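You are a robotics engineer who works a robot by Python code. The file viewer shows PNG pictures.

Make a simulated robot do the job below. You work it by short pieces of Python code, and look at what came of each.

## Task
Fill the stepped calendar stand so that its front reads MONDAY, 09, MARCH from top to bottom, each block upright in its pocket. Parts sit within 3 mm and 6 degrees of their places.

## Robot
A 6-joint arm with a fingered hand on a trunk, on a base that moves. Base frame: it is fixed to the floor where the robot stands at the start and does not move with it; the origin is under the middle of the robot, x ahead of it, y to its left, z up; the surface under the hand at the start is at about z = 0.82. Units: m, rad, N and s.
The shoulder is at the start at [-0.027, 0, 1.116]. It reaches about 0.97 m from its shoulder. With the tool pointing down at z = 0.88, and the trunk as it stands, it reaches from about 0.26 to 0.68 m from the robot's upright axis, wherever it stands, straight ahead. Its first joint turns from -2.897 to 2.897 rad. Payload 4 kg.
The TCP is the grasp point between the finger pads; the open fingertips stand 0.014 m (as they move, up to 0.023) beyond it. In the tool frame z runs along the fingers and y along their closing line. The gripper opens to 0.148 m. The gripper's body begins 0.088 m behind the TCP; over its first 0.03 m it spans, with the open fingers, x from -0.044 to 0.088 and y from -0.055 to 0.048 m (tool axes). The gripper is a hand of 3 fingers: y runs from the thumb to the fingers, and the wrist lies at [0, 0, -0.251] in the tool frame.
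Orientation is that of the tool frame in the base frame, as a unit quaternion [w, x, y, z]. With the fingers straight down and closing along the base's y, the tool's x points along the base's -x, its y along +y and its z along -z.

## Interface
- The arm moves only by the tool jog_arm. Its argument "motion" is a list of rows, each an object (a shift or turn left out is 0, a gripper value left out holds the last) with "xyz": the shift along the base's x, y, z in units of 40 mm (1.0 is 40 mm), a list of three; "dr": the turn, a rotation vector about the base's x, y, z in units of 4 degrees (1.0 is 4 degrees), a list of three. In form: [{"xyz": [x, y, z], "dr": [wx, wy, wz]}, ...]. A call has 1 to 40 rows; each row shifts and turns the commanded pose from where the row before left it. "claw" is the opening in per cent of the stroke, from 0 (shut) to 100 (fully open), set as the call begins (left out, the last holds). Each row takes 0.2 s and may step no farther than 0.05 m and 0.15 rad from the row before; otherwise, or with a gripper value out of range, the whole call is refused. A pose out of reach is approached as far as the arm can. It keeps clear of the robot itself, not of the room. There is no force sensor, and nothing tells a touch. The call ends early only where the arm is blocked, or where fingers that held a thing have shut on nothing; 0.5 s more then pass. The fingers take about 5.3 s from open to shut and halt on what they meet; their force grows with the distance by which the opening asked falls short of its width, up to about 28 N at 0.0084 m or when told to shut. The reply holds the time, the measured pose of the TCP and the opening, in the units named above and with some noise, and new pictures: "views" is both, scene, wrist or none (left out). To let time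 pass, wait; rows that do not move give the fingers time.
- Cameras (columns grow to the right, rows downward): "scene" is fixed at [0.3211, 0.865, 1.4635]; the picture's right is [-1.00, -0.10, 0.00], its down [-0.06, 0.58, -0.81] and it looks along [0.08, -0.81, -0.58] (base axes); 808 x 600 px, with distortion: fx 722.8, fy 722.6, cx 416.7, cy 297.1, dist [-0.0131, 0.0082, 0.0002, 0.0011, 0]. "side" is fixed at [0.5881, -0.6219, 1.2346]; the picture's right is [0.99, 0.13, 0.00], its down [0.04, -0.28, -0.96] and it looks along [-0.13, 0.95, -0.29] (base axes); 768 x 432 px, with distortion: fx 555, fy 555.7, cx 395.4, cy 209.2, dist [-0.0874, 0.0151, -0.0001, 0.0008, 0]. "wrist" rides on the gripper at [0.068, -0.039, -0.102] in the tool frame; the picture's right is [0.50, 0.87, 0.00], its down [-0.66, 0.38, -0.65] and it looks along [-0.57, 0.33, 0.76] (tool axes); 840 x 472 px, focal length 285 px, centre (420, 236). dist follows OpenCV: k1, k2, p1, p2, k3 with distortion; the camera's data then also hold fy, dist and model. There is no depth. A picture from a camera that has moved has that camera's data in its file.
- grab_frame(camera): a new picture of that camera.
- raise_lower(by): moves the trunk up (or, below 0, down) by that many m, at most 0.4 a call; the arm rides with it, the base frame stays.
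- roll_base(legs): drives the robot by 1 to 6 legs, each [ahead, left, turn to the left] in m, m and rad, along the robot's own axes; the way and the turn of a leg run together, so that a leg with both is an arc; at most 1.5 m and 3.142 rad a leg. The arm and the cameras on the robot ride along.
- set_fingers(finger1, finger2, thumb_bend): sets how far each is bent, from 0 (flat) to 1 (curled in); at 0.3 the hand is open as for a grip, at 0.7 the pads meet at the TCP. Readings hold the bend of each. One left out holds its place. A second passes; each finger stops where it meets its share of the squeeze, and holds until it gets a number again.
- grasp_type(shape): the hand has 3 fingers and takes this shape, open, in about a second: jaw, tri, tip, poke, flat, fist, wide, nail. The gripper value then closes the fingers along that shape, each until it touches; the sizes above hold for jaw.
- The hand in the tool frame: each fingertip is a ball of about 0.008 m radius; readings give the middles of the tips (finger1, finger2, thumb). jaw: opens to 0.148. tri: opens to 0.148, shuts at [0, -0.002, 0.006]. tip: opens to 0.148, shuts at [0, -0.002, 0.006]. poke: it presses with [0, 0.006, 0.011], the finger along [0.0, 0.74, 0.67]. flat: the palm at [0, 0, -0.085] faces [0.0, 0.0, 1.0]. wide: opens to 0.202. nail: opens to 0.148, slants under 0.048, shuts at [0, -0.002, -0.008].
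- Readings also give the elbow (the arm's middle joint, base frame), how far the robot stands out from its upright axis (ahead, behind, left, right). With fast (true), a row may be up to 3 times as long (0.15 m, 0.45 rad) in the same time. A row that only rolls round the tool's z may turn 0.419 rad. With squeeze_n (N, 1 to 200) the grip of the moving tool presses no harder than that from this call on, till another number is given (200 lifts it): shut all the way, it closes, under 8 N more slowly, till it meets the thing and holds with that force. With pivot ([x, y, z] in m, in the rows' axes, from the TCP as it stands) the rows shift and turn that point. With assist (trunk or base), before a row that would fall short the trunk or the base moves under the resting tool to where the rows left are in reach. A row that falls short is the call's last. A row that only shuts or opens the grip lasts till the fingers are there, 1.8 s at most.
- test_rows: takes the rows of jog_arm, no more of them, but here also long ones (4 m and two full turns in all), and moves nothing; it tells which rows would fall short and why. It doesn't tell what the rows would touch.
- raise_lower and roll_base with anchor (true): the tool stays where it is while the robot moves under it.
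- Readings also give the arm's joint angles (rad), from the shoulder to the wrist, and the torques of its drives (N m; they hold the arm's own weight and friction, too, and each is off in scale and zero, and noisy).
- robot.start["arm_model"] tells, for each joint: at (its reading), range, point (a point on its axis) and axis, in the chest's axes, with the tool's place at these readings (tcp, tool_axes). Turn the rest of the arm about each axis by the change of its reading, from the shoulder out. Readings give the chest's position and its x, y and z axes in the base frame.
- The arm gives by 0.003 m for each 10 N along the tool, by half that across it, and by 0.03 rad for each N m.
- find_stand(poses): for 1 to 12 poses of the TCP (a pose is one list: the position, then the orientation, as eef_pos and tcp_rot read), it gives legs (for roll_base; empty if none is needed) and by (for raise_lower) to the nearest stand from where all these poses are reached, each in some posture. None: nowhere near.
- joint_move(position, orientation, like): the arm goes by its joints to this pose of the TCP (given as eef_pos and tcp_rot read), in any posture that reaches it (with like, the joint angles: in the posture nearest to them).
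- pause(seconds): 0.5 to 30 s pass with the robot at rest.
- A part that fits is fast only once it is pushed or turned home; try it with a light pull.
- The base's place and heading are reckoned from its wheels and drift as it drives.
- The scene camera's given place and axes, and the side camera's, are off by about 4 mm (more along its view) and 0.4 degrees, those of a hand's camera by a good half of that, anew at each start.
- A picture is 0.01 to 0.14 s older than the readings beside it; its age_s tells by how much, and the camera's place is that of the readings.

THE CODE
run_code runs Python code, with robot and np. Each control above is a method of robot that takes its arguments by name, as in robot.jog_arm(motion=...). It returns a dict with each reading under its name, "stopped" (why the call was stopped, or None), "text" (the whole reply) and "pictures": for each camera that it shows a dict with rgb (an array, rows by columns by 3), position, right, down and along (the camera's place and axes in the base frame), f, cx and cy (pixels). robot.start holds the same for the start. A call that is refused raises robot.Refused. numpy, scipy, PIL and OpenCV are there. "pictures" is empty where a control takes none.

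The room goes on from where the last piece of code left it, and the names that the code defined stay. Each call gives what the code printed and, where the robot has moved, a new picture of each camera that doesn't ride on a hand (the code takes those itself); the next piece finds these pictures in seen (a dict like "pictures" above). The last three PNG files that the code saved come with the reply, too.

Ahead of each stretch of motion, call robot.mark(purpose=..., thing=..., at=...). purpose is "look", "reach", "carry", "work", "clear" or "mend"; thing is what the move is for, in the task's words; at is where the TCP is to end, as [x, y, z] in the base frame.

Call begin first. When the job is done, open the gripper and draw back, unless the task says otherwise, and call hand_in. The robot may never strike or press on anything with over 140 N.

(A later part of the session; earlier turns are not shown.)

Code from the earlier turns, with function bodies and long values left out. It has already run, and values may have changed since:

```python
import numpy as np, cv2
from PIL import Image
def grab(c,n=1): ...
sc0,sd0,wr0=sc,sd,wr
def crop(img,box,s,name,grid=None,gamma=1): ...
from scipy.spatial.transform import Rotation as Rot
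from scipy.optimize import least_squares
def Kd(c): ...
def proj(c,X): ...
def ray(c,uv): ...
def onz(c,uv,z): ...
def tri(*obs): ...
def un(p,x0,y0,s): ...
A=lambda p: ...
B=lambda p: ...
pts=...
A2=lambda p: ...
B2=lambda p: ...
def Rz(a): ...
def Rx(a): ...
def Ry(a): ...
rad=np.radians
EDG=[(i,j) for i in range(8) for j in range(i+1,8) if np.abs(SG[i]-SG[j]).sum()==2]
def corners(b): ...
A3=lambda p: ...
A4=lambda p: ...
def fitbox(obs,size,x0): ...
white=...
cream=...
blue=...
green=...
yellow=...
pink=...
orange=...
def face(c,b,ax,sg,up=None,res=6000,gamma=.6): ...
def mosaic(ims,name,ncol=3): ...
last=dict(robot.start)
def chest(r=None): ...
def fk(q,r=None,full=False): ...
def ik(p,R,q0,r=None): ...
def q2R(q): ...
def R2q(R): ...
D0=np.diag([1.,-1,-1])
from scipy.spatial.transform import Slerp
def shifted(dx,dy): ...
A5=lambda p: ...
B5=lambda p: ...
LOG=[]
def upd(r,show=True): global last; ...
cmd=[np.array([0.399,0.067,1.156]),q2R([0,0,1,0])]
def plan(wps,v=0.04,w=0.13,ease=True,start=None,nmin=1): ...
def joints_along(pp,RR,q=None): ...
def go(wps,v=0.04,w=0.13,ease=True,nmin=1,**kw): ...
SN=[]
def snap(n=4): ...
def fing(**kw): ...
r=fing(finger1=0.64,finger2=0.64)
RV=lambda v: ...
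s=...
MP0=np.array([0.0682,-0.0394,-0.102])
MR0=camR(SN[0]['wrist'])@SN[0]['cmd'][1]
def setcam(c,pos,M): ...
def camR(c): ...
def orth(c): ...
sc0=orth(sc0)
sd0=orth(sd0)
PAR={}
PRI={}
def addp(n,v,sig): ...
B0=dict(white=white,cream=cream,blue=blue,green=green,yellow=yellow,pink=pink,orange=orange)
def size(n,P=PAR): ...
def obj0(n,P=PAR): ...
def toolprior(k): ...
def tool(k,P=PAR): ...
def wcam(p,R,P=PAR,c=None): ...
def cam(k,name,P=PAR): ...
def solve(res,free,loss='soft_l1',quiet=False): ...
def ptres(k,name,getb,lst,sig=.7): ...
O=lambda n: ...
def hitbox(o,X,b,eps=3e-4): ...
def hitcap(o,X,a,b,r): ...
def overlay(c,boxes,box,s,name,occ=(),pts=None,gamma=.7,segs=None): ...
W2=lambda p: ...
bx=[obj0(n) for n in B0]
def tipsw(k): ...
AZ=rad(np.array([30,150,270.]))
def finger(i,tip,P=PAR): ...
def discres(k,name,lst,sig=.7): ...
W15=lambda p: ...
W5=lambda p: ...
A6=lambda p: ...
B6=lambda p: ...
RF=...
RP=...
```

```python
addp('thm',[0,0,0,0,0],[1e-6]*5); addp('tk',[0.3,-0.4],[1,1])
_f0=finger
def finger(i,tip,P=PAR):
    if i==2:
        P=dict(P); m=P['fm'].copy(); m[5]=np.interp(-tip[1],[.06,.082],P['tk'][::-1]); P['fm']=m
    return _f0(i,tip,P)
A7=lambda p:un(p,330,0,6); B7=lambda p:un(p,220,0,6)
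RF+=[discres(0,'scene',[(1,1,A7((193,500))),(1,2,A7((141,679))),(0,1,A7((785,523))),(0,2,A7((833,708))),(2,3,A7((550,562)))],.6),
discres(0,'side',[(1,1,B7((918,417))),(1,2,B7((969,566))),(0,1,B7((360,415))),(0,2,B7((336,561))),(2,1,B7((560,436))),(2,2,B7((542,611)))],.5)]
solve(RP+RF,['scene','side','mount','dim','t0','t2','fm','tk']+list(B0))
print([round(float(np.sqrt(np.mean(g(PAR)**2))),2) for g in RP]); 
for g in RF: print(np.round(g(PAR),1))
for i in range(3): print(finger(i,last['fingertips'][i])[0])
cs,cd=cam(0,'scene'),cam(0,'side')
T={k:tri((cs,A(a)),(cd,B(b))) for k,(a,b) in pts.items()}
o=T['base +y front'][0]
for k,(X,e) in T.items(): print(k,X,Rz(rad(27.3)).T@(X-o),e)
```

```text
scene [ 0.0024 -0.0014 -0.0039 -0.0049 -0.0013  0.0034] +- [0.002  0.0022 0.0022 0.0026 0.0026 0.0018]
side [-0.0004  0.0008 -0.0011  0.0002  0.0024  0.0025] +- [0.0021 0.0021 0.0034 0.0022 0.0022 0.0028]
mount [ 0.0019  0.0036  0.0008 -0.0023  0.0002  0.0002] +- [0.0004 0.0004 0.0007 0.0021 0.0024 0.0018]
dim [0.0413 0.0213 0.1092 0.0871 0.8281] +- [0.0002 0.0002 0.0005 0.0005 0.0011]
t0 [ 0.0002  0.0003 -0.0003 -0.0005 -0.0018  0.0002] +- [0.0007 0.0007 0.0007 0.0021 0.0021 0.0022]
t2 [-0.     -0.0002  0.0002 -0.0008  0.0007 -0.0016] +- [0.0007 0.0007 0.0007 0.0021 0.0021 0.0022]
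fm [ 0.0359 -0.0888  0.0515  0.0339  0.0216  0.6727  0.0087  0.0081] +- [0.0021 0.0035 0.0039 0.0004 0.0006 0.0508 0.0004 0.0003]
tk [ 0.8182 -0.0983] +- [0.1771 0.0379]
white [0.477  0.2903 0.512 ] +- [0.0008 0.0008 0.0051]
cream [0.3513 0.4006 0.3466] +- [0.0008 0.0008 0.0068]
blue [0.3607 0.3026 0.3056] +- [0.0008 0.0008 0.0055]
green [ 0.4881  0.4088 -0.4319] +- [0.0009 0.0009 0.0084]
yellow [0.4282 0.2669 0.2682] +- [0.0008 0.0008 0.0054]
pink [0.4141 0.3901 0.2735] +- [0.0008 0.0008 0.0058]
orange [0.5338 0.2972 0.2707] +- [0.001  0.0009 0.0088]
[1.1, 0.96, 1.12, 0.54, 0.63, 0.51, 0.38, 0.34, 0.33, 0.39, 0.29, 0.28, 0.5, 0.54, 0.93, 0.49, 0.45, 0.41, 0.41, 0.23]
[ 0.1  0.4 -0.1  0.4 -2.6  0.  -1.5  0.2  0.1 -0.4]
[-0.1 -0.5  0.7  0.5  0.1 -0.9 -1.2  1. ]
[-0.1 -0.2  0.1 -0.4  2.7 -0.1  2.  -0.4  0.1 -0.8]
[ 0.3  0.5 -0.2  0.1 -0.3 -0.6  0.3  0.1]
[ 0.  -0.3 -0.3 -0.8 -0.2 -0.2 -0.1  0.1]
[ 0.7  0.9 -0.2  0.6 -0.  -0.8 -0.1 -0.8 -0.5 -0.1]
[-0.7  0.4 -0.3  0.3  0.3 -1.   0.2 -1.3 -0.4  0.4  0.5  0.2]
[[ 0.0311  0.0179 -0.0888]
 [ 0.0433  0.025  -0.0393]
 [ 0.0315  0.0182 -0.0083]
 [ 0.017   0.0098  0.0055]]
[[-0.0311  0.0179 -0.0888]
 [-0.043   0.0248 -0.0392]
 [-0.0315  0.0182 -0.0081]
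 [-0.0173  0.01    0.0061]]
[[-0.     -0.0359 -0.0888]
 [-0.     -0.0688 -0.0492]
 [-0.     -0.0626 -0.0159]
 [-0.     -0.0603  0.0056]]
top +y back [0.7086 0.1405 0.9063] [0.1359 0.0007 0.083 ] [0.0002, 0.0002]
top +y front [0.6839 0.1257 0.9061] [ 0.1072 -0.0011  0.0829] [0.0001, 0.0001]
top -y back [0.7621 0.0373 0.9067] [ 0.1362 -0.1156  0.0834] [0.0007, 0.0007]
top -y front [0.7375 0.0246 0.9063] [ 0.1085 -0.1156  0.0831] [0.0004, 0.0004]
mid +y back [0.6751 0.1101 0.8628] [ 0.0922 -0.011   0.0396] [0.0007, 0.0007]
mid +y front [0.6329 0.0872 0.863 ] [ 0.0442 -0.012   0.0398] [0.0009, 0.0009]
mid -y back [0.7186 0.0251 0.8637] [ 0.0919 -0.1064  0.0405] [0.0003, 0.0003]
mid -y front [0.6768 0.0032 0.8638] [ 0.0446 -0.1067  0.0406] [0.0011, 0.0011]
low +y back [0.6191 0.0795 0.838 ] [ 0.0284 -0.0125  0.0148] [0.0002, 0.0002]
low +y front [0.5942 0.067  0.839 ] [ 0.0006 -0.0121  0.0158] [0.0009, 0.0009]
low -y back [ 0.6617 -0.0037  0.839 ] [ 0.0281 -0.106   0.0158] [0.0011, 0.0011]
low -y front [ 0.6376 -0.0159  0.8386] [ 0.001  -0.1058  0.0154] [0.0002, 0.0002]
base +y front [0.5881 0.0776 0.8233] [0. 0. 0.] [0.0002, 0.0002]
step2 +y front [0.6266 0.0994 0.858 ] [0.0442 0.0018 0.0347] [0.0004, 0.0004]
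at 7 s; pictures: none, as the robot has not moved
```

```python
# stand: x,y,z0,yaw ; shape: h1,h2,h3,lip,x2,x3,wall,play
o_=o+Rz(rad(27.3))@np.array([0,-.0585,0])
addp('st',[o_[0],o_[1],0.8225,rad(27.3)],[.004,.004,.003,.02])
addp('ss',[.012,.0365,.080,.004,.044,.108,.002,.001],[.002,.002,.002,.001,.002,.002,.0005,.0005])
def stand(P=PAR):
    x,y,z,a=P['st'];h1,h2,h3,lip,x2,x3,w,g=P['ss'];R=Rz(a);o=np.array([x,y,z]);Bx={};PK={}
    def bx(n,x0,x1,y0,y1,z0,z1): Bx[n]=dict(c=o+R@np.array([x0+x1,y0+y1,z0+z1])/2,R=R,s=np.array([x1-x0,y1-y0,z1-z0]))
    Wd=.055+g+w; x4=x3+.022+2*(g+w)
    bx('s1',0,x2,-Wd,Wd,0,h1);bx('s2',x2,x3,-Wd,Wd,0,h2);bx('s3',x3,x4,-Wd,Wd,0,h3)
    for n,x0,d,L,h in(('low',0,.022+2*g,.044+g,h1),('mid',x2,.042+2*g,.042+2*g+w/2,h2),('top',x3,.022+2*g,.055+g,h3)):
        bx(n+'F',x0,x0+w,-L-w,L+w,h,h+lip);bx(n+'B',x0+w+d,x0+2*w+d,-L-w,L+w,h,h+lip)
        bx(n+'L',x0+w,x0+w+d,L,L+w,h,h+lip);bx(n+'R',x0+w,x0+w+d,-L-w,-L,h,h+lip)
        if n=='mid':
            bx('midD',x0+w,x0+w+d,-w/2,w/2,h,h+lip)
            for nm,sg in(('white',1),('cream',-1)): PK[nm]=dict(c=o+R@np.array([x0+w+d/2,sg*(d/2+w/2),h+.021]),R=R,s=np.array([.042]*3))
        else: PK['green' if n=='low' else 'blue']=dict(c=o+R@np.array([x0+w+d/2,0,h+.011]),R=R,s=np.array([.022,2*(L-g),.022]))
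    return Bx,PK
def tipsof(r1,r2,r3): return [np.array([np.cos(a)*r,np.sin(a)*r,.006]) for a,r in zip(AZ,(r1,r2,r3))]
def handspheres(tips):
    out={}
    for i,n in enumerate(('f1','f2','th')):
        J,_=finger(i,np.array(tips[i]))
        out[n+'tip']=(J[3:4],.008); out[n+'dist']=(np.linspace(J[2],J[3],5)[:-2],.0088); out[n+'mid']=(np.linspace(J[1],J[2],7)[:-1],.0095); out[n+'prox']=(np.linspace(J[0],J[1],8),.0105)
    out['body']=(np.array([[.033*np.cos(a),.033*np.sin(a),z] for a in rad(np.arange(30,390,30)) for z in(-.1,-.115,-.13)]),.017)
    out['wrist']=(np.array([[0,0,z] for z in np.arange(-.17,-.27,-.02)]),.048)
    out['cam']=(np.array([[.073,-.040,-.108],[.05,-.028,-.108]]),.018)
    return out
def sdf(X,b):
    q=np.abs((X-b['c'])@b['R'])-b['s']/2; return np.linalg.norm(np.maximum(q,0),axis=1)+np.minimum(q.max(1),0)
def clear(p,R,tips,world,n=6,extra=None):
    L=[]
    H=handspheres(tips); H.update(extra or {})
    for k,(X,r) in H.items():
        Xw=p+X@R.T
        for m,b in world.items(): L.append((round(float(sdf(Xw,b).min()-r)*1e3,1),k,m))
    return sorted(L)[:n]
def true0(n):
    b=obj0(n); b['s']=np.round(b['s']+.0007,3); return b
def world(skip=()):
    W={n:true0(n) for n in B0}; W.update(NOW); W={k:v for k,v in W.items() if k not in skip}; W.update(stand()[0])
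    W['table']=dict(c=np.array([.47,.2,PAR['st'][2]-.02]),R=Rz(rad(25.1)),s=np.array([.6,1.4,.04]))
    W['tray']=dict(c=np.array([.432,.33,PAR['dim'][4]-.0035]),R=Rz(rad(15.5)),s=np.array([.24,.25,.006]))
    W['stampB']=dict(c=np.array([.283,.152,.857]),R=np.eye(3),s=np.array([.045,.045,.07])); W['stampG']=dict(c=np.array([.711,.25,.857]),R=np.eye(3),s=np.array([.045,.045,.07]))
    W['pad']=pad
    return W
NOW={}
pc=np.array([onz(cs,u,0.83) for u in[(377,302),(395,347),(491,327),(465,284)]]);print(pc)
pad=dict(c=np.r_[pc.mean(0)[:2],.829],R=Rz(np.arctan2(*(pc[0]-pc[3])[1::-1])),s=np.array([.135,.10,.016]))
cb=true0('cream');PK=stand()[1]
for a in(35,40,45):
  for dx,dz in((.004,.005),(.007,.007),(.009,.006)):
    for rf in(.013,):
        Rrel=Ry(rad(a))@D0; prel=np.array([dx,-.029,dz])-Rrel@np.array([0,rf/2,.006])
        Rp=PK['cream']['R']@Ry(rad(-90))
        print(a,dx,dz,'pick',clear(cb['c']+cb['R']@prel,cb['R']@Rrel,tipsof(.0198,.0198,.06),world(['cream']),3),'place',clear(PK['cream']['c']+Rp@prel,Rp@Rrel,tipsof(.018,.018,.06),world(['cream']),3))
```

```text
[[ 0.4616 -0.0046  0.83  ]
 [ 0.4217  0.0984  0.83  ]
 [ 0.2901  0.0394  0.83  ]
 [ 0.332  -0.0661  0.83  ]]
35 0.004 0.005 pick [(-8.0, 'f1mid', 'pink'), (-2.8, 'f1dist', 'pink'), (5.9, 'f1prox', 'pink')] place [(1.6, 'f2dist', 's2'), (3.1, 'f2tip', 'midR'), (4.2, 'f2tip', 's2')]
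35 0.007 0.007 pick [(-6.8, 'f1mid', 'pink'), (-5.8, 'f1dist', 'pink'), (8.1, 'f1prox', 'pink')] place [(4.7, 'f2dist', 's2'), (5.5, 'f2tip', 'midR'), (6.2, 'f2dist', 'midF')]
35 0.009 0.006 pick [(-7.8, 'f1dist', 'pink'), (-7.8, 'f1mid', 'pink'), (7.6, 'f1prox', 'pink')] place [(6.6, 'f2dist', 's2'), (7.2, 'f2tip', 'midR'), (7.5, 'f2dist', 'midF')]
40 0.004 0.005 pick [(-9.4, 'f1mid', 'pink'), (-2.2, 'f1dist', 'pink'), (0.6, 'f1prox', 'pink')] place [(3.3, 'f2dist', 's2'), (3.8, 'f2tip', 'midR'), (5.1, 'f2tip', 's2')]
40 0.007 0.007 pick [(-10.1, 'f1mid', 'pink'), (-5.2, 'f1dist', 'pink'), (3.1, 'f1prox', 'pink')] place [(6.2, 'f2tip', 'midR'), (6.6, 'f2dist', 's2'), (7.0, 'f2tip', 'midF')]
40 0.009 0.006 pick [(-11.1, 'f1mid', 'pink'), (-7.1, 'f1dist', 'pink'), (2.8, 'f1prox', 'pink')] place [(7.9, 'f2tip', 'midR'), (8.4, 'f2dist', 's2'), (8.8, 'f2dist', 'midF')]
45 0.004 0.005 pick [(-12.1, 'f1mid', 'pink'), (-4.8, 'f1prox', 'pink'), (-1.2, 'f1dist', 'pink')] place [(4.5, 'f2tip', 'midR'), (5.2, 'f2dist', 's2'), (5.8, 'f2tip', 'midF')]
45 0.007 0.007 pick [(-11.1, 'f1mid', 'pink'), (-4.2, 'f1dist', 'pink'), (-1.9, 'f1prox', 'pink')] place [(7.0, 'f2tip', 'midR'), (7.5, 'f2tip', 'midF'), (8.5, 'f2dist', 's2')]
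45 0.009 0.006 pick [(-12.1, 'f1mid', 'pink'), (-6.2, 'f1dist', 'pink'), (-1.5, 'f1prox', 'pink')] place [(8.8, 'f2tip', 'midR'), (9.5, 'f2tip', 'midF'), (10.3, 'f2dist', 'midF')]
at 7 s; pictures: none, as the robot has not moved
```

```python
Wd=world(['cream']); Wp={k:Wd[k] for k in('pink','blue','tray','green','yellow','white')}; Ws={k:Wd[k] for k in('s1','s2','s3','midF','midR','midD','midB','lowB','lowR','lowF','table','pad')}
Rp=PK['cream']['R']@Ry(rad(-90)); res=[]
for a in(20,24,28,32):
  for dx in(.002,.004,.006,.008):
    for dz in(.007,.009,.011):
      for ln in(0,):
        Rrel=Ry(rad(a))@Rx(rad(ln))@D0; prel=np.array([dx,-.029,dz])-Rrel@np.array([0,.013/2,.006])
        c1=clear(cb['c']+cb['R']@prel,cb['R']@Rrel,tipsof(.0198,.0198,.06),Wp,1)[0];c2=clear(PK['cream']['c']+Rp@prel,Rp@Rrel,tipsof(.015,.015,.06),Ws,1)[0]
        m=min(21-dz*1e3-11.3*np.sin(rad(a)),21-dx*1e3-11.3*np.cos(rad(a)))
        res.append((min(c1[0],c2[0],m),a,dx,dz,c1,c2,round(m,1)))
for x in sorted(res)[::-1][:10]: print(x)
print('rolled 60')
for a in(35,40,45):
  for dx,dz in((.003,.003),(.004,.005)):
    Rrel=Ry(rad(a))@D0@Rz(rad(60)); e=np.array([np.cos(AZ[0]),np.sin(AZ[0]),0]); prel=np.array([dx,.029,dz])-Rrel@(-e*.0065+[0,0,.006])
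    print(a,dx,dz,Rrel@e,clear(cb['c']+cb['R']@prel,cb['R']@Rrel,tipsof(.057,.0198,.0198),Wp,2),clear(PK['cream']['c']+Rp@prel,Rp@Rrel,tipsof(.057,.018,.018),Ws,2))
```

```text
(np.float64(2.381473385119234), 20, 0.008, 0.011, (3.3, 'f1dist', 'pink'), (2.6, 'f2dist', 's2'), np.float64(2.4))
(1.9, 24, 0.006, 0.011, (1.9, 'f1dist', 'pink'), (2.6, 'f2dist', 's2'), np.float64(4.7))
(1.6, 20, 0.008, 0.009, (1.6, 'f1dist', 'pink'), (1.8, 'f2dist', 's2'), np.float64(2.4))
(1.4, 24, 0.008, 0.011, (1.4, 'f1dist', 'pink'), (4.3, 'f2dist', 's2'), np.float64(2.7))
(0.8, 20, 0.006, 0.011, (4.2, 'f1dist', 'pink'), (0.8, 'f2dist', 's2'), np.float64(4.4))
(0.7, 28, 0.004, 0.011, (0.7, 'f1dist', 'pink'), (1.9, 'f2dist', 's2'), np.float64(4.7))
(0.7, 24, 0.004, 0.011, (2.7, 'f1dist', 'pink'), (0.7, 'f2dist', 's2'), np.float64(5.4))
(-0.0, 28, 0.002, 0.011, (1.9, 'f1dist', 'pink'), (-0.0, 'f2dist', 's2'), np.float64(4.7))
(0.0, 24, 0.006, 0.009, (0.0, 'f1dist', 'pink'), (1.6, 'f2dist', 's2'), np.float64(4.7))
(-0.0, 20, 0.006, 0.009, (2.3, 'f1dist', 'pink'), (-0.0, 'f2dist', 's2'), np.float64(4.4))
rolled 60
35 0.003 0.003 [ 0. -1. -0.] [(6.3, 'thtip', 'tray'), (7.7, 'f1tip', 'blue')] [(-3.6, 'f2dist', 'midF'), (0.1, 'f2dist', 's2')]
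35 0.004 0.005 [ 0. -1. -0.] [(8.2, 'thmid', 'pink'), (8.3, 'thtip', 'tray')] [(-2.4, 'f2dist', 'midF'), (1.6, 'f2dist', 's2')]
40 0.003 0.003 [ 0. -1. -0.] [(5.2, 'thtip', 'tray'), (7.7, 'f1tip', 'blue')] [(-1.7, 'f2dist', 'midF'), (2.3, 'f2dist', 's2')]
40 0.004 0.005 [ 0. -1. -0.] [(7.2, 'thtip', 'tray'), (7.4, 'thmid', 'pink')] [(-0.7, 'f2dist', 'midF'), (3.3, 'f2dist', 's2')]
45 0.003 0.003 [ 0. -1. -0.] [(4.0, 'thtip', 'tray'), (6.4, 'thdist', 'tray')] [(0.1, 'f2dist', 'midF'), (3.7, 'f2tip', 'midD')]
45 0.004 0.005 [ 0. -1. -0.] [(6.0, 'thtip', 'tray'), (7.3, 'thmid', 'pink')] [(1.3, 'f2dist', 'midF'), (3.6, 'f2tip', 'midF')]
at 7 s; pictures: none, as the robot has not moved
```

```python
e2=np.array([np.cos(AZ[1]),np.sin(AZ[1]),0])
for a,dx,dz in((40,.008,.005),(42,.008,.006),(45,.008,.007)):
    Rrel=Ry(rad(a))@D0@Rz(rad(-60)); prel=np.array([dx,.029,dz])-Rrel@(-e2*.0065+[0,0,.006])
    print(a,dx,dz,Rrel@e2,clear(cb['c']+cb['R']@prel,cb['R']@Rrel,tipsof(.0198,.057,.0198),Wd,3),clear(PK['cream']['c']+Rp@prel,Rp@Rrel,tipsof(.018,.057,.018),Wd,3))
a,dx,dz=43,.008,.0065
Rrel=Ry(rad(a))@D0@Rz(rad(-60)); prel=np.array([dx,.029,dz])-Rrel@(-e2*.0065+[0,0,.006])
pg=cb['c']+cb['R']@prel; Rg=cb['R']@Rrel
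OFF=np.array([0,-.002,.0005])  # measured minus commanded
cmd[0]=cmd[0]+OFF
wps=[(pg+[0,0,.04],Rg)]
rows,pp,RR=plan(wps); print(joints_along(pp,RR)[::3])
for p,R in zip(pp,RR): print(clear(p,R,tipsof(.0198,.057,.0198),world(),2))
for h in(.03,.02,.01,0): print(h,clear(pg+[0,0,h],Rg,tipsof(.0198,.057,.0198),world(),4))
print(ik(PK['cream']['c']+Rp@prel,Rp@Rrel,[.14,.72,0,1.86,2.24,.67,-2.2]))
```

```text
40 0.008 0.005 [-0. -1.  0.] [(7.2, 'f1tip', 'tray'), (7.5, 'f1dist', 'tray'), (8.0, 'f1mid', 'pink')] [(6.4, 'thdist', 'midF'), (6.8, 'thtip', 'midF'), (7.1, 'thtip', 'midD')]
42 0.008 0.006 [-0. -1.  0.] [(7.7, 'f1dist', 'tray'), (7.7, 'f1tip', 'tray'), (8.0, 'f1mid', 'pink')] [(6.5, 'thtip', 'midF'), (7.3, 'thdist', 'midF'), (7.4, 'thtip', 'midD')]
45 0.008 0.007 [-0. -1.  0.] [(7.5, 'f1dist', 'tray'), (8.0, 'f1tip', 'tray'), (8.1, 'f1mid', 'pink')] [(6.5, 'thtip', 'midF'), (7.9, 'thtip', 'midD'), (8.6, 'thdist', 'midF')]
[[-0.7364  0.9264  1.0253  0.143   1.6487  1.9625  0.    ]
 [-0.7477  0.9734  0.995   0.1788  1.6664  1.6309  0.    ]
 [-0.7678  1.0442  0.9317  0.208   1.709   1.2398  0.    ]
 [-0.7875  1.1036  0.8685  0.2191  1.7505  0.9579  0.    ]]
[(57.1, 'f1tip', 'cream'), (61.5, 'thtip', 'cream')]
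[(53.1, 'f1tip', 'cream'), (58.8, 'f1dist', 'cream')]
[(45.7, 'f1tip', 'cream'), (50.9, 'f1dist', 'cream')]
[(38.8, 'f1tip', 'cream'), (43.9, 'f1dist', 'cream')]
[(32.0, 'f1tip', 'cream'), (37.0, 'f1dist', 'cream')]
[(25.3, 'f1tip', 'cream'), (30.1, 'f1dist', 'cream')]
[(18.7, 'f1tip', 'cream'), (23.2, 'f1dist', 'cream')]
[(12.5, 'f1tip', 'cream'), (16.8, 'f1dist', 'cream')]
[(9.8, 'f1tip', 'cream'), (14.2, 'f1dist', 'cream')]
[(9.9, 'f1tip', 'cream'), (14.2, 'f1dist', 'cream')]
0.03 [(4.0, 'f1tip', 'cream'), (9.9, 'f1dist', 'cream'), (12.6, 'f2tip', 'cream'), (20.2, 'f2dist', 'cream')]
0.02 [(3.4, 'f1tip', 'cream'), (6.6, 'f2tip', 'cream'), (9.4, 'f1dist', 'cream'), (12.6, 'thtip', 'cream')]
0.01 [(3.4, 'f1tip', 'cream'), (5.5, 'f2tip', 'cream'), (5.5, 'thtip', 'cream'), (9.3, 'f1mid', 'pink')]
0 [(3.4, 'f1tip', 'cream'), (3.4, 'thtip', 'cream'), (5.5, 'f2tip', 'cream'), (7.2, 'thdist', 'cream')]
(array([ 0.0668,  0.6297,  0.    ,  1.9265,  2.1905,  0.4911, -2.1104]), np.float64(1.5654156847867573e-10))
at 7 s; pictures: none, as the robot has not moved
```

```python
robot.mark(purpose='reach',thing='number cube with the 9',at=pg.round(4).tolist())
r=fing(finger1=0.64,finger2=0.435,thumb_bend=0.64)
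r=go(wps)
s=snap();k=len(SN)-1
overlay(cam(k,'wrist'),[obj0(n) for n in B0],(0,0,840,472),2,'a.png',pts=tipsw(k))
mosaic([overlay(cam(k,'side'),[obj0('cream')],(310,160,460,300),5,None,pts=tipsw(k)),overlay(cam(k,'scene'),[obj0('cream')],(330,400,480,580),4,None,pts=tipsw(k))],'c.png',2)
print((tool(k)[0]-cmd[0])*1e3)
```

```text
fingers None 8.4 0.0178 [0.64, 0.44, 0.64] [[0.0165, 0.0092, 0.0062], [-0.049, 0.0281, 0.0058], [0.0001, -0.0189, 0.0056]] err [ 0.0669 -1.1189  0.1   ] [-2.22, -23.14, 0.1, -5.2, 0.32, 0.5, 0.07]
rows 9 stopped None t 10.6 cmd [0.355  0.4258 0.8997] err mm [-1.1329  1.0679 -0.2775] deg [ 0.3062 -0.0886 -0.2417]
  w 0.0182 [0.64, 0.43, 0.64] [[0.0167, 0.0092, 0.0054], [-0.0494, 0.0286, 0.0058], [0.0001, -0.0189, 0.0056]] q [-0.787, 1.1, 0.0, 0.876, 0.22, 1.744, 0.956] tq [-2.39, -24.15, 0.09, -5.14, 0.47, 0.6, 0.08] chest [0.0034, -0.0013, 1.1208]
snap 3
[-1.5916  1.0408  0.4183]
at 11 s; pictures: scene, side, a.png, c.png
```

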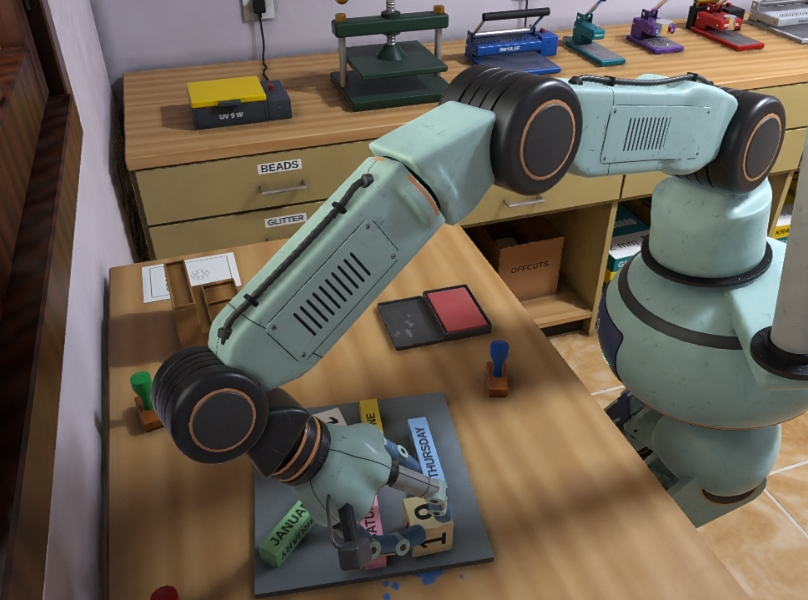

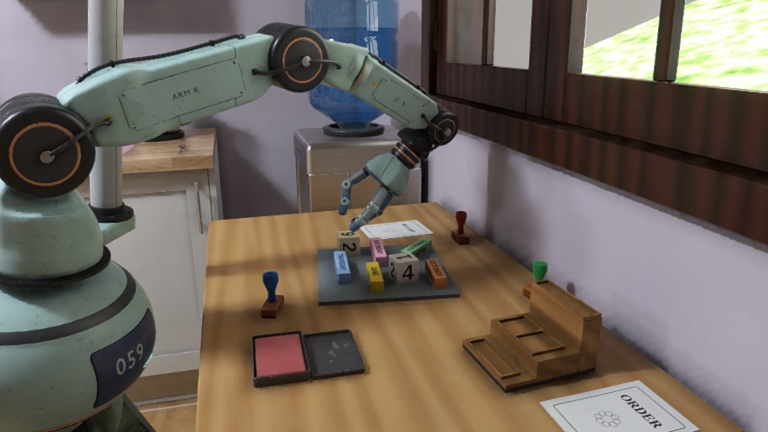

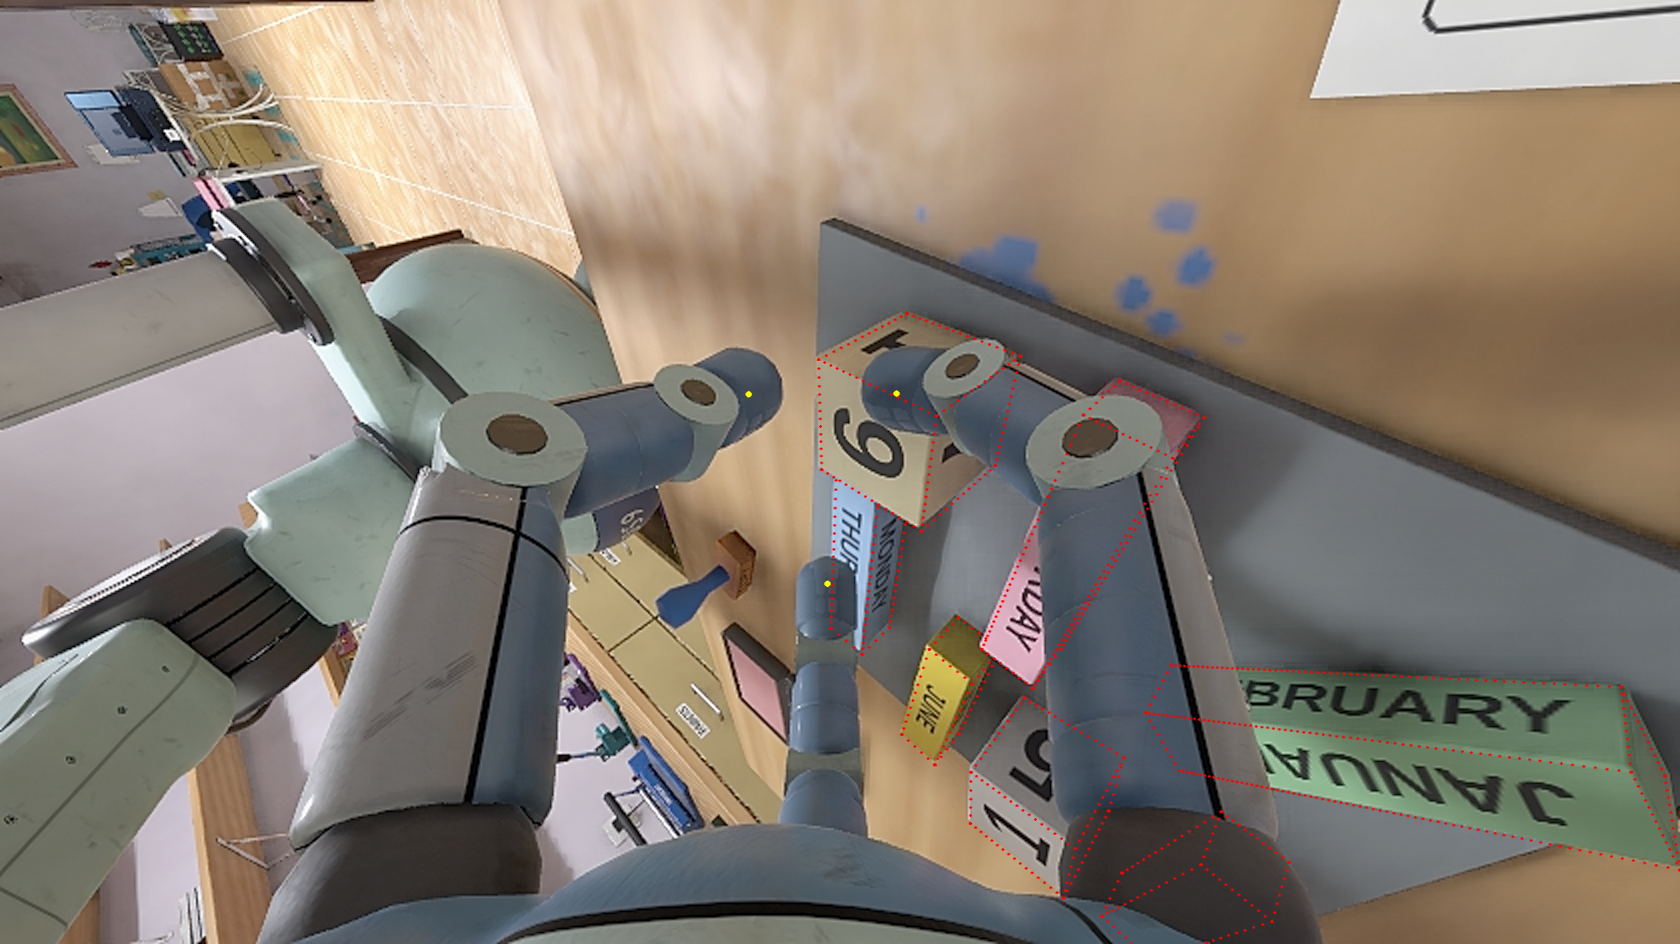

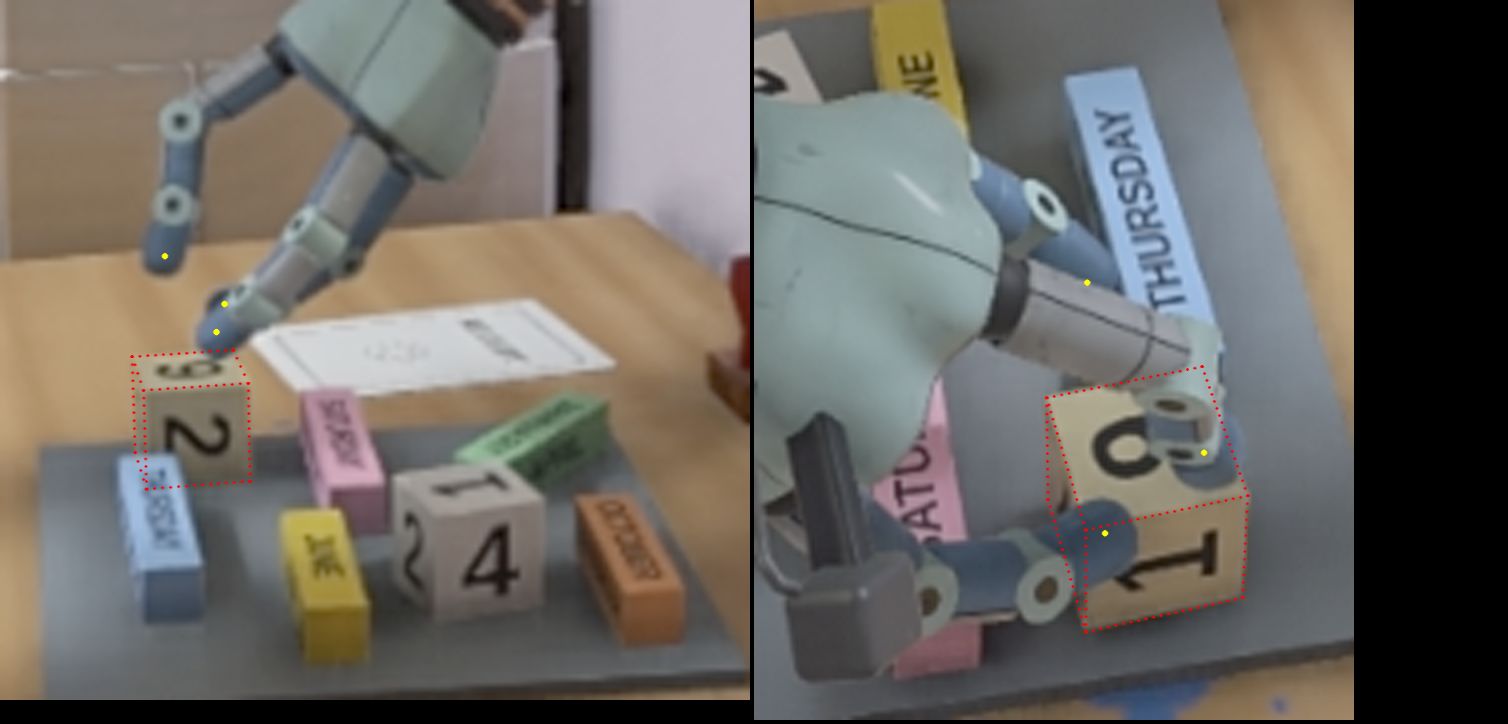

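```python
def sync(k=None):
    k=len(SN)-1 if k is None else k; cmd[0],cmd[1]=[x.copy() for x in tool(k)]
sync()
bend=lambda r:float(0.3+0.4*(0.082-r)/0.074)
r=go([(pg,Rg)],v=.015,squeeze_n=14)
r=fing(finger1=bend(.0128),finger2=bend(.046),thumb_bend=bend(.0128))
s=snap();k=len(SN)-1
overlay(cam(k,'wrist'),[obj0(n) for n in B0],(200,60,640,400),3.5,'a.png',pts=tipsw(k))
mosaic([overlay(cam(k,'side'),[obj0('cream')],(310,190,410,290),7,None,pts=tipsw(k)),overlay(cam(k,'scene'),[obj0('cream')],(360,460,480,580),6,None,pts=tipsw(k))],'c.png',2)
print((tool(k)[0]-cmd[0])*1e3,(tipsw(k)-cb['c'])@cb['R'])
```

```text
rows 3 stopped None t 11.6 cmd [0.355  0.4258 0.8597] err mm [ 0.1671  0.3679 -0.4775] deg [0.182  0.0526 0.385 ]
  w 0.0182 [0.64, 0.43, 0.64] [[0.0167, 0.0092, 0.0054], [-0.0494, 0.0286, 0.0058], [0.0001, -0.0189, 0.0056]] q [-0.782, 1.176, 0.0, 0.84, 0.211, 1.709, 0.937] tq [-2.95, -24.92, 0.05, -4.65, 0.33, 0.54, 0.09] chest [0.0034, -0.0012, 1.1208]
fingers None 12.9 0.0081 [0.67, 0.49, 0.67] [[0.0117, 0.006, 0.0059], [-0.0408, 0.0243, 0.0062], [0.0003, -0.0135, 0.0058]] err [ 0.0671  0.4679 -0.2775] [-2.54, -24.2, 0.2, -5.11, 0.37, 0.63, 0.06]
snap 4
[-0.2239  1.2805 -1.4166] [[ 0.0164  0.031  -0.0023]
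 [ 0.0089 -0.0237  0.0044]
 [-0.0001  0.0307  0.0131]]
at 13 s; pictures: scene, side, a.png, c.png
```

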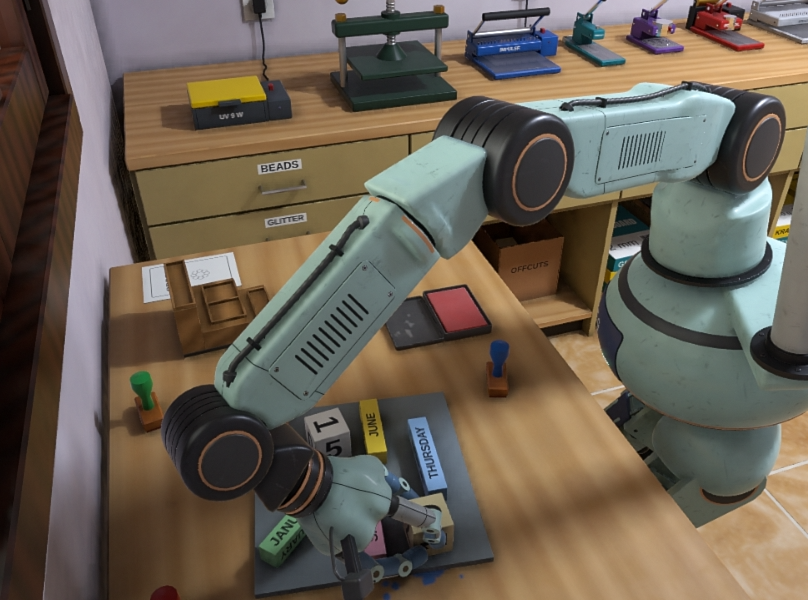

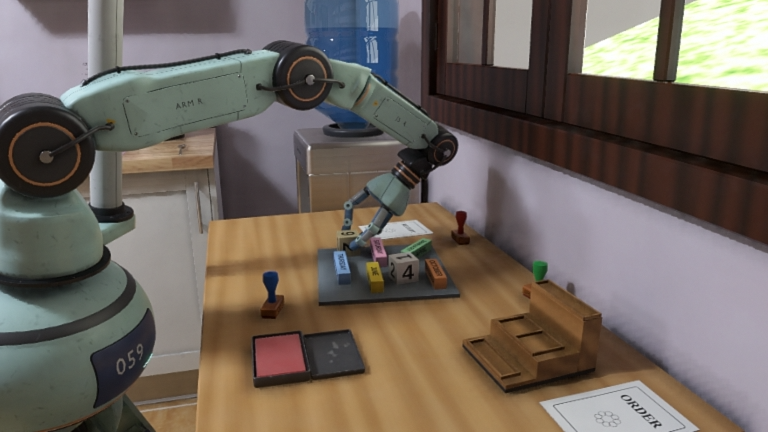

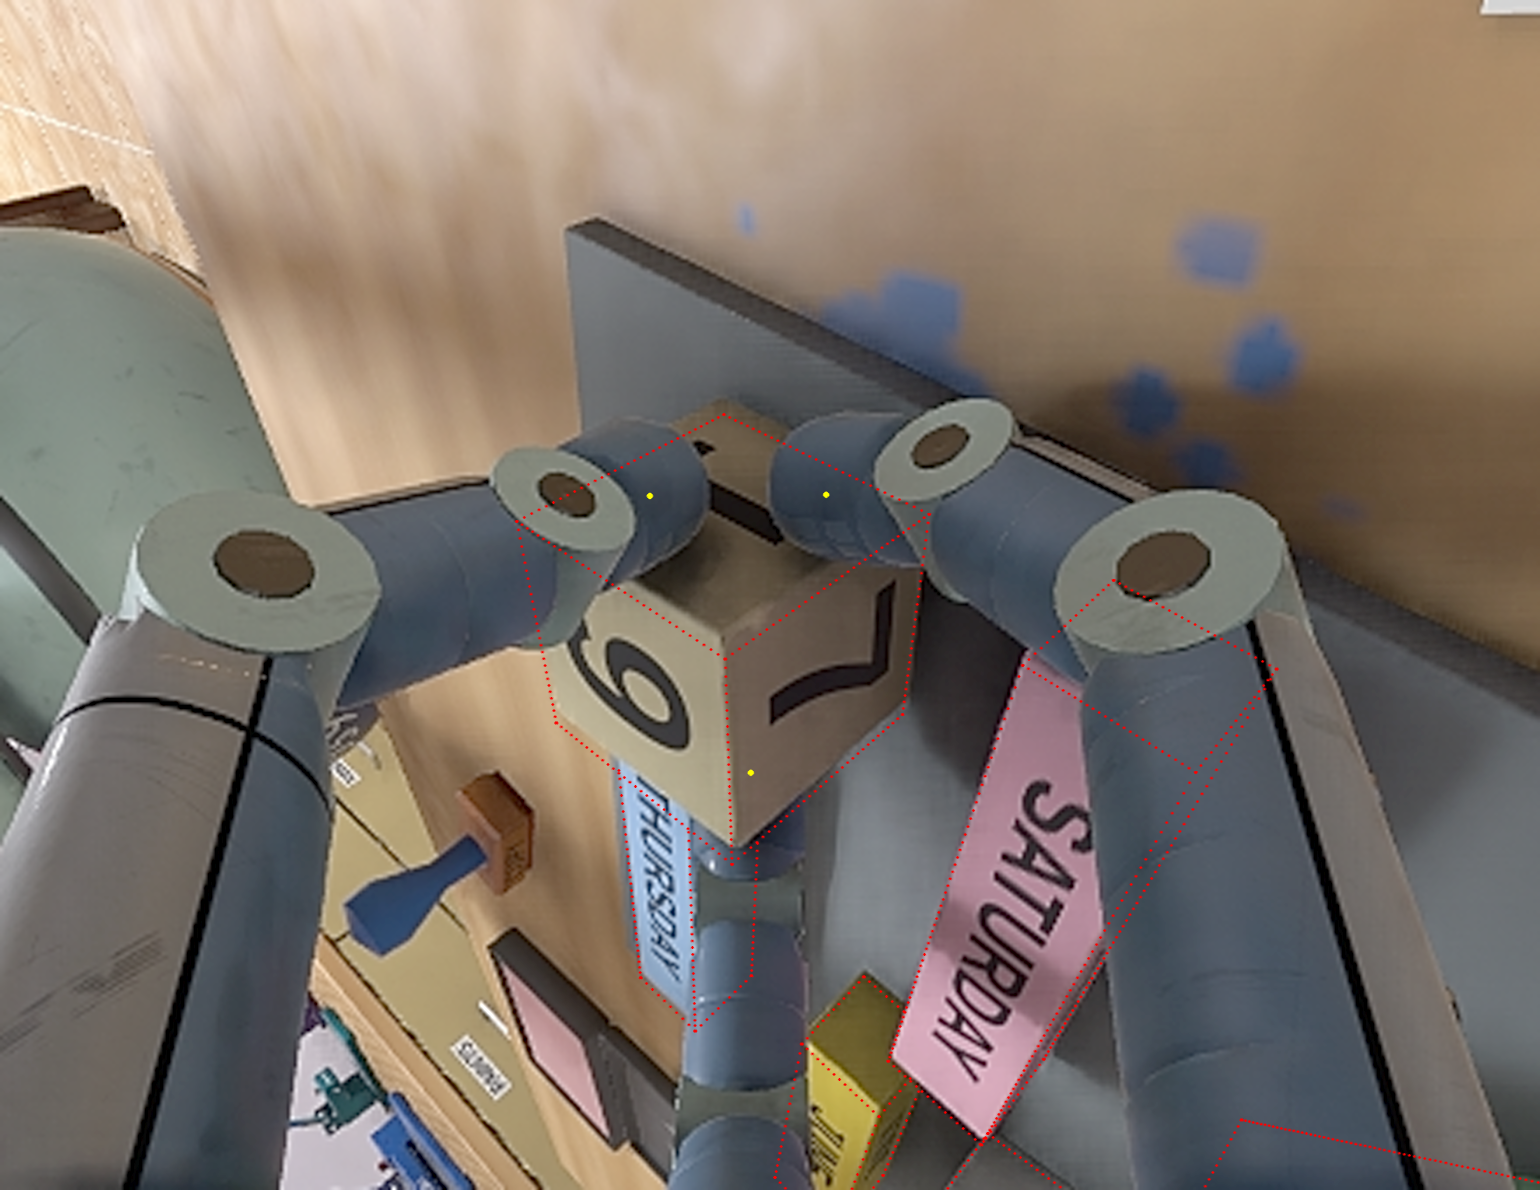

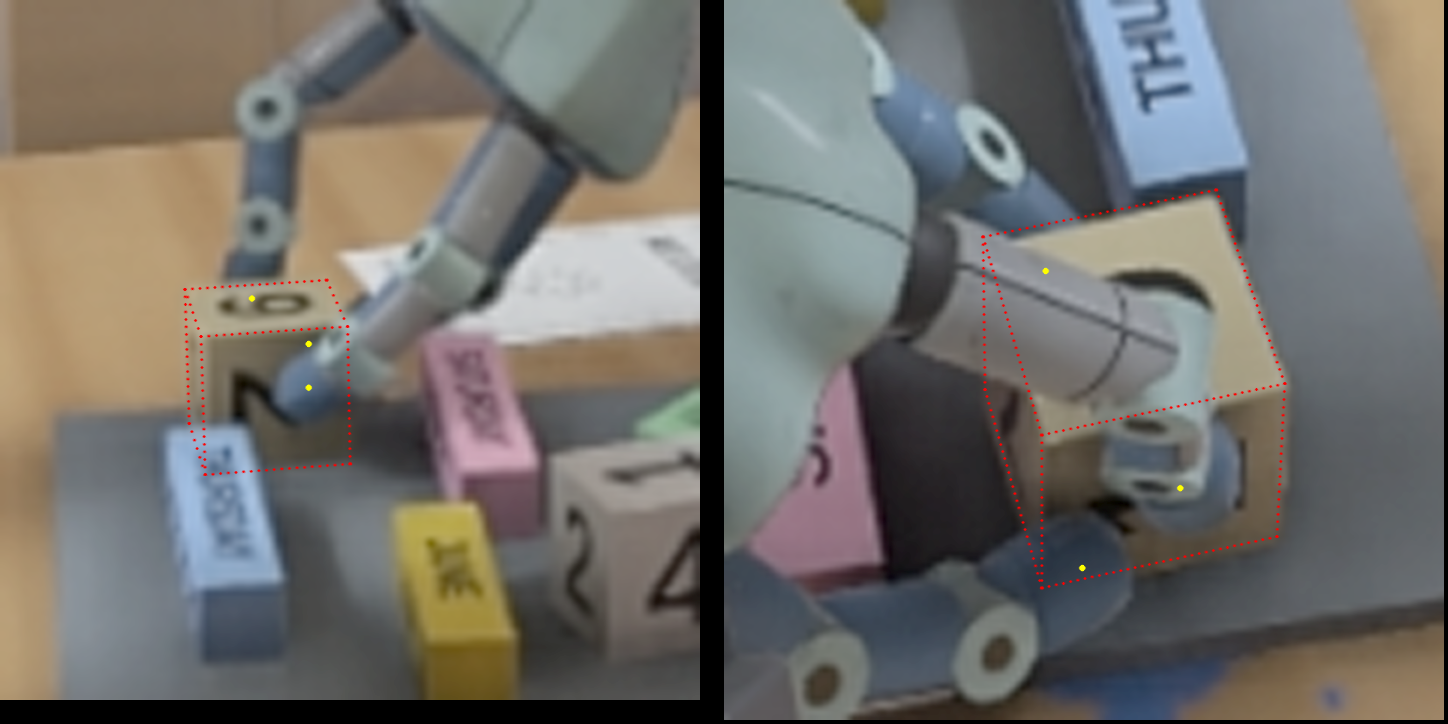

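```python
r=fing(finger2=bend(.042))
p,R=tool(4); held=dict(c=R.T@(cb['c']+cb['R']@[0,.0025,0]-p),R=R.T@cb['R']@Ry(rad(90)),s=cb['s'])   # R: axes as they are to stand (x away, z up)
def tcpfor(b,h,off=(0,0,0)):
    R=b['R']@h['R'].T; return b['c']+b['R']@np.array(off)-R@h['c'],R
PK=stand()[1]
p1,R1=tcpfor(PK['cream'],held,(-.008,0,.035))
sl=Slerp([0,1],Rot.from_matrix([cmd[1],R1]))
wps=[(cmd[0]+[0,0,.05],cmd[1]),(np.array([.43,.30,.985]),sl(.35).as_matrix()),(np.array([.58,.10,.975]),sl(.85).as_matrix()),(p1,R1)]
rows,pp,RR=plan(wps); print(joints_along(pp,RR)[::2]); print(robot.test_rows(motion=rows)['text'])
Wd=world(['cream'])
for p,R in list(zip(pp,RR))[::2]: print(clear(p,R,last['fingertips'],Wd,2,extra={'held':(corners(held),0)}))
```

```text
fingers None 13.8 0.0089 [0.67, 0.49, 0.66] [[0.011, 0.0078, 0.0055], [-0.042, 0.0233, 0.0058], [0.0002, -0.0124, 0.0047]] err [ 0.1671  0.3679 -0.3775] [-2.64, -24.28, 0.12, -4.97, 0.41, 0.67, 0.08]
[[-0.7818  1.1743  0.8412  0.2144  1.7091  0.9432  0.    ]
 [-0.7929  1.0508  0.9163  0.2097  1.7278  0.959   0.    ]
 [-0.7541  0.7374  1.2894  0.0938  1.4396  0.8894  0.    ]
 [-0.6435  0.497   1.5851 -0.0106  1.1462  0.7831  0.    ]
 [-0.511   0.3459  1.8184 -0.0657  0.8168  0.6599  0.    ]
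 [-0.3285  0.2619  1.9896  0.0152  0.4766  0.3966  0.    ]
 [-0.1322  0.2735  2.0757  0.8165  0.2153 -0.5692  0.    ]
 [ 0.0147  0.4095  2.0337  1.8782  0.332  -1.7474  0.    ]
 [ 0.0769  0.5435  1.9577  2.0972  0.4687 -2.0185  0.    ]]
every row is in reach
fingertips at the last pose, as now bent (base frame): [[0.669, 0.058, 0.932], [0.686, 0.007, 0.922], [0.655, 0.052, 0.915]]
[(1.6, 'held', 'tray'), (6.5, 'f1mid', 'pink')]
[(40.0, 'held', 'blue'), (42.7, 'held', 'pink')]
[(74.7, 'held', 'blue'), (83.0, 'held', 'yellow')]
[(78.6, 'held', 'white'), (91.0, 'held', 'yellow')]
[(73.1, 'held', 'white'), (91.4, 'held', 'yellow')]
[(113.6, 'held', 'table'), (116.8, 'held', 'orange')]
[(77.8, 'held', 'midF'), (78.6, 'held', 'midL')]
[(55.1, 'held', 'topF'), (55.2, 'held', 'midD')]
[(27.0, 'held', 's3'), (28.3, 'held', 'topF')]
at 14 s; pictures: scene, side
```

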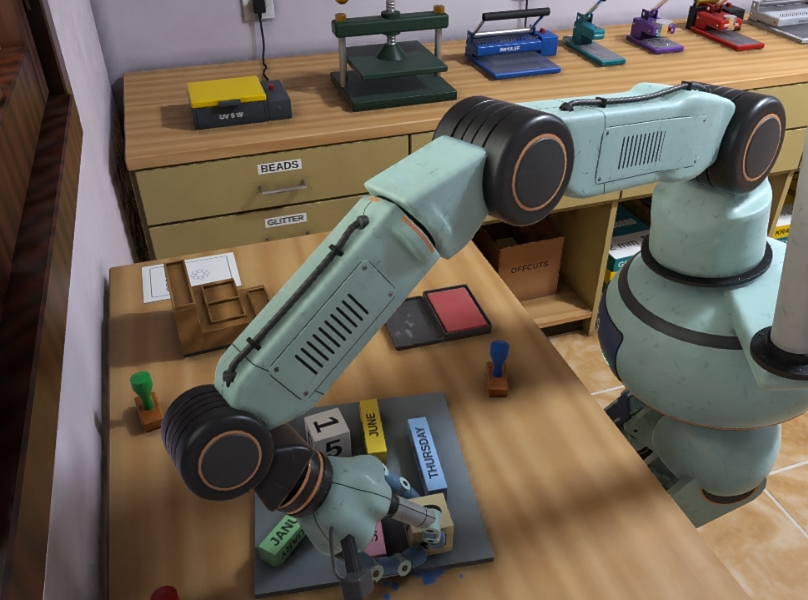

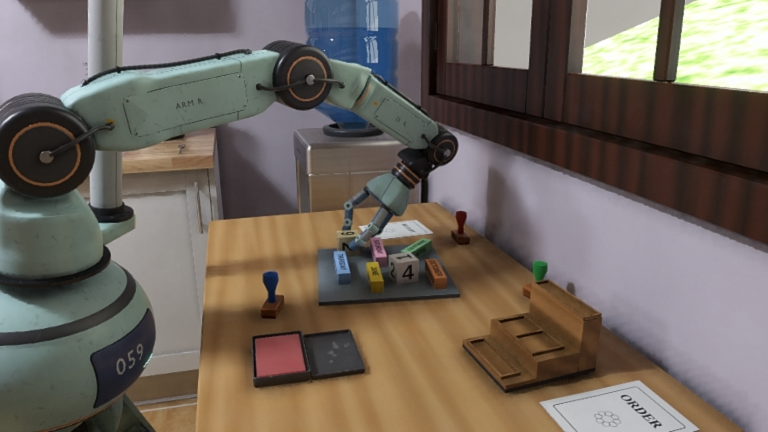

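```python
wps=[(cmd[0]+[0,0,.045],cmd[1]),(np.array([.44,.30,.97]),Rz(rad(8))@sl(.30).as_matrix()),(np.array([.59,.11,.965]),Rz(rad(12))@sl(.78).as_matrix()),(p1,R1)]
rows,pp,RR=plan(wps,v=.032,w=.10); J=joints_along(pp,RR); print(J[::2]); print(np.abs(np.diff(J,axis=0)).max(0))
cl=[clear(p,R,last['fingertips'],Wd,1,extra={'held':(corners(held),0)})[0][0] for p,R in zip(pp,RR)];print(cl)
assert np.abs(np.diff(J,axis=0)).max()<.4 and min(cl[2:])>15
robot.mark(purpose='carry',thing='number cube with the 9',at=tcpfor(PK['cream'],held)[0].round(4).tolist())
r=go(wps,v=.032,w=.10)
s=snap();k=len(SN)-1
def heldw(k,h,P=PAR): p,R=tool(k,P); return dict(c=p+R@h['c'],R=R@h['R'],s=h['s'])
SB=list(stand()[0].values())
overlay(cam(k,'wrist'),[heldw(k,held)]+SB,(200,60,640,400),3.5,'a.png',pts=tipsw(k))
mosaic([overlay(cam(k,'side'),[heldw(k,held)]+SB,(450,240,615,400),5,None,pts=tipsw(k)),overlay(cam(k,'scene'),[heldw(k,held)]+SB,(150,210,310,370),5,None,pts=tipsw(k))],'c.png',2)
```

```text
[[-0.7818  1.1743  0.8412  0.2144  1.7091  0.9432  0.    ]
 [-0.7893  1.0897  0.8769  0.2176  1.7514  0.9585  0.    ]
 [-0.7745  0.8695  1.1367  0.1184  1.5612  0.8677  0.    ]
 [-0.6922  0.6756  1.3659  0.0164  1.3684  0.7357  0.    ]
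 [-0.5958  0.5359  1.5559 -0.046   1.1393  0.607   0.    ]
 [-0.4723  0.4291  1.7191 -0.0455  0.8869  0.4489  0.    ]
 [-0.3239  0.3656  1.8363  0.0553  0.6459  0.1936  0.    ]
 [-0.1676  0.3527  1.9049  0.3767  0.4529 -0.2692  0.    ]
 [-0.0409  0.3849  1.9397  0.9726  0.3544 -0.9333  0.    ]
 [ 0.0408  0.4707  1.9614  1.7555  0.3736 -1.6974  0.    ]
 [ 0.0769  0.5435  1.9577  2.0972  0.4687 -2.0185  0.    ]]
[0.0786 0.1101 0.1301 0.393  0.1267 0.3857 0.    ]
[1.6, 14.4, 32.9, 42.1, 55.4, 69.1, 63.9, 62.2, 59.4, 56.6, 65.7, 87.0, 99.4, 84.2, 68.3, 59.9, 58.1, 49.7, 39.1, 31.1, 27.0]
rows 20 stopped None t 18.3 cmd [0.6606 0.0472 0.9273] err mm [-2.1458  0.8558  0.3836] deg [-0.5456 -0.0613 -0.1288]
  w 0.009 [0.67, 0.49, 0.66] [[0.011, 0.0078, 0.0055], [-0.0414, 0.0216, 0.0056], [0.0007, -0.0137, 0.0051]] q [0.075, 0.539, 0.0, 1.96, 2.107, 0.461, -2.032] tq [-0.32, -18.94, 0.24, -3.88, 0.35, 0.7, 0.05] chest [0.0034, -0.0012, 1.1208]
snap 5
at 18 s; pictures: scene, side, a.png, c.png
```

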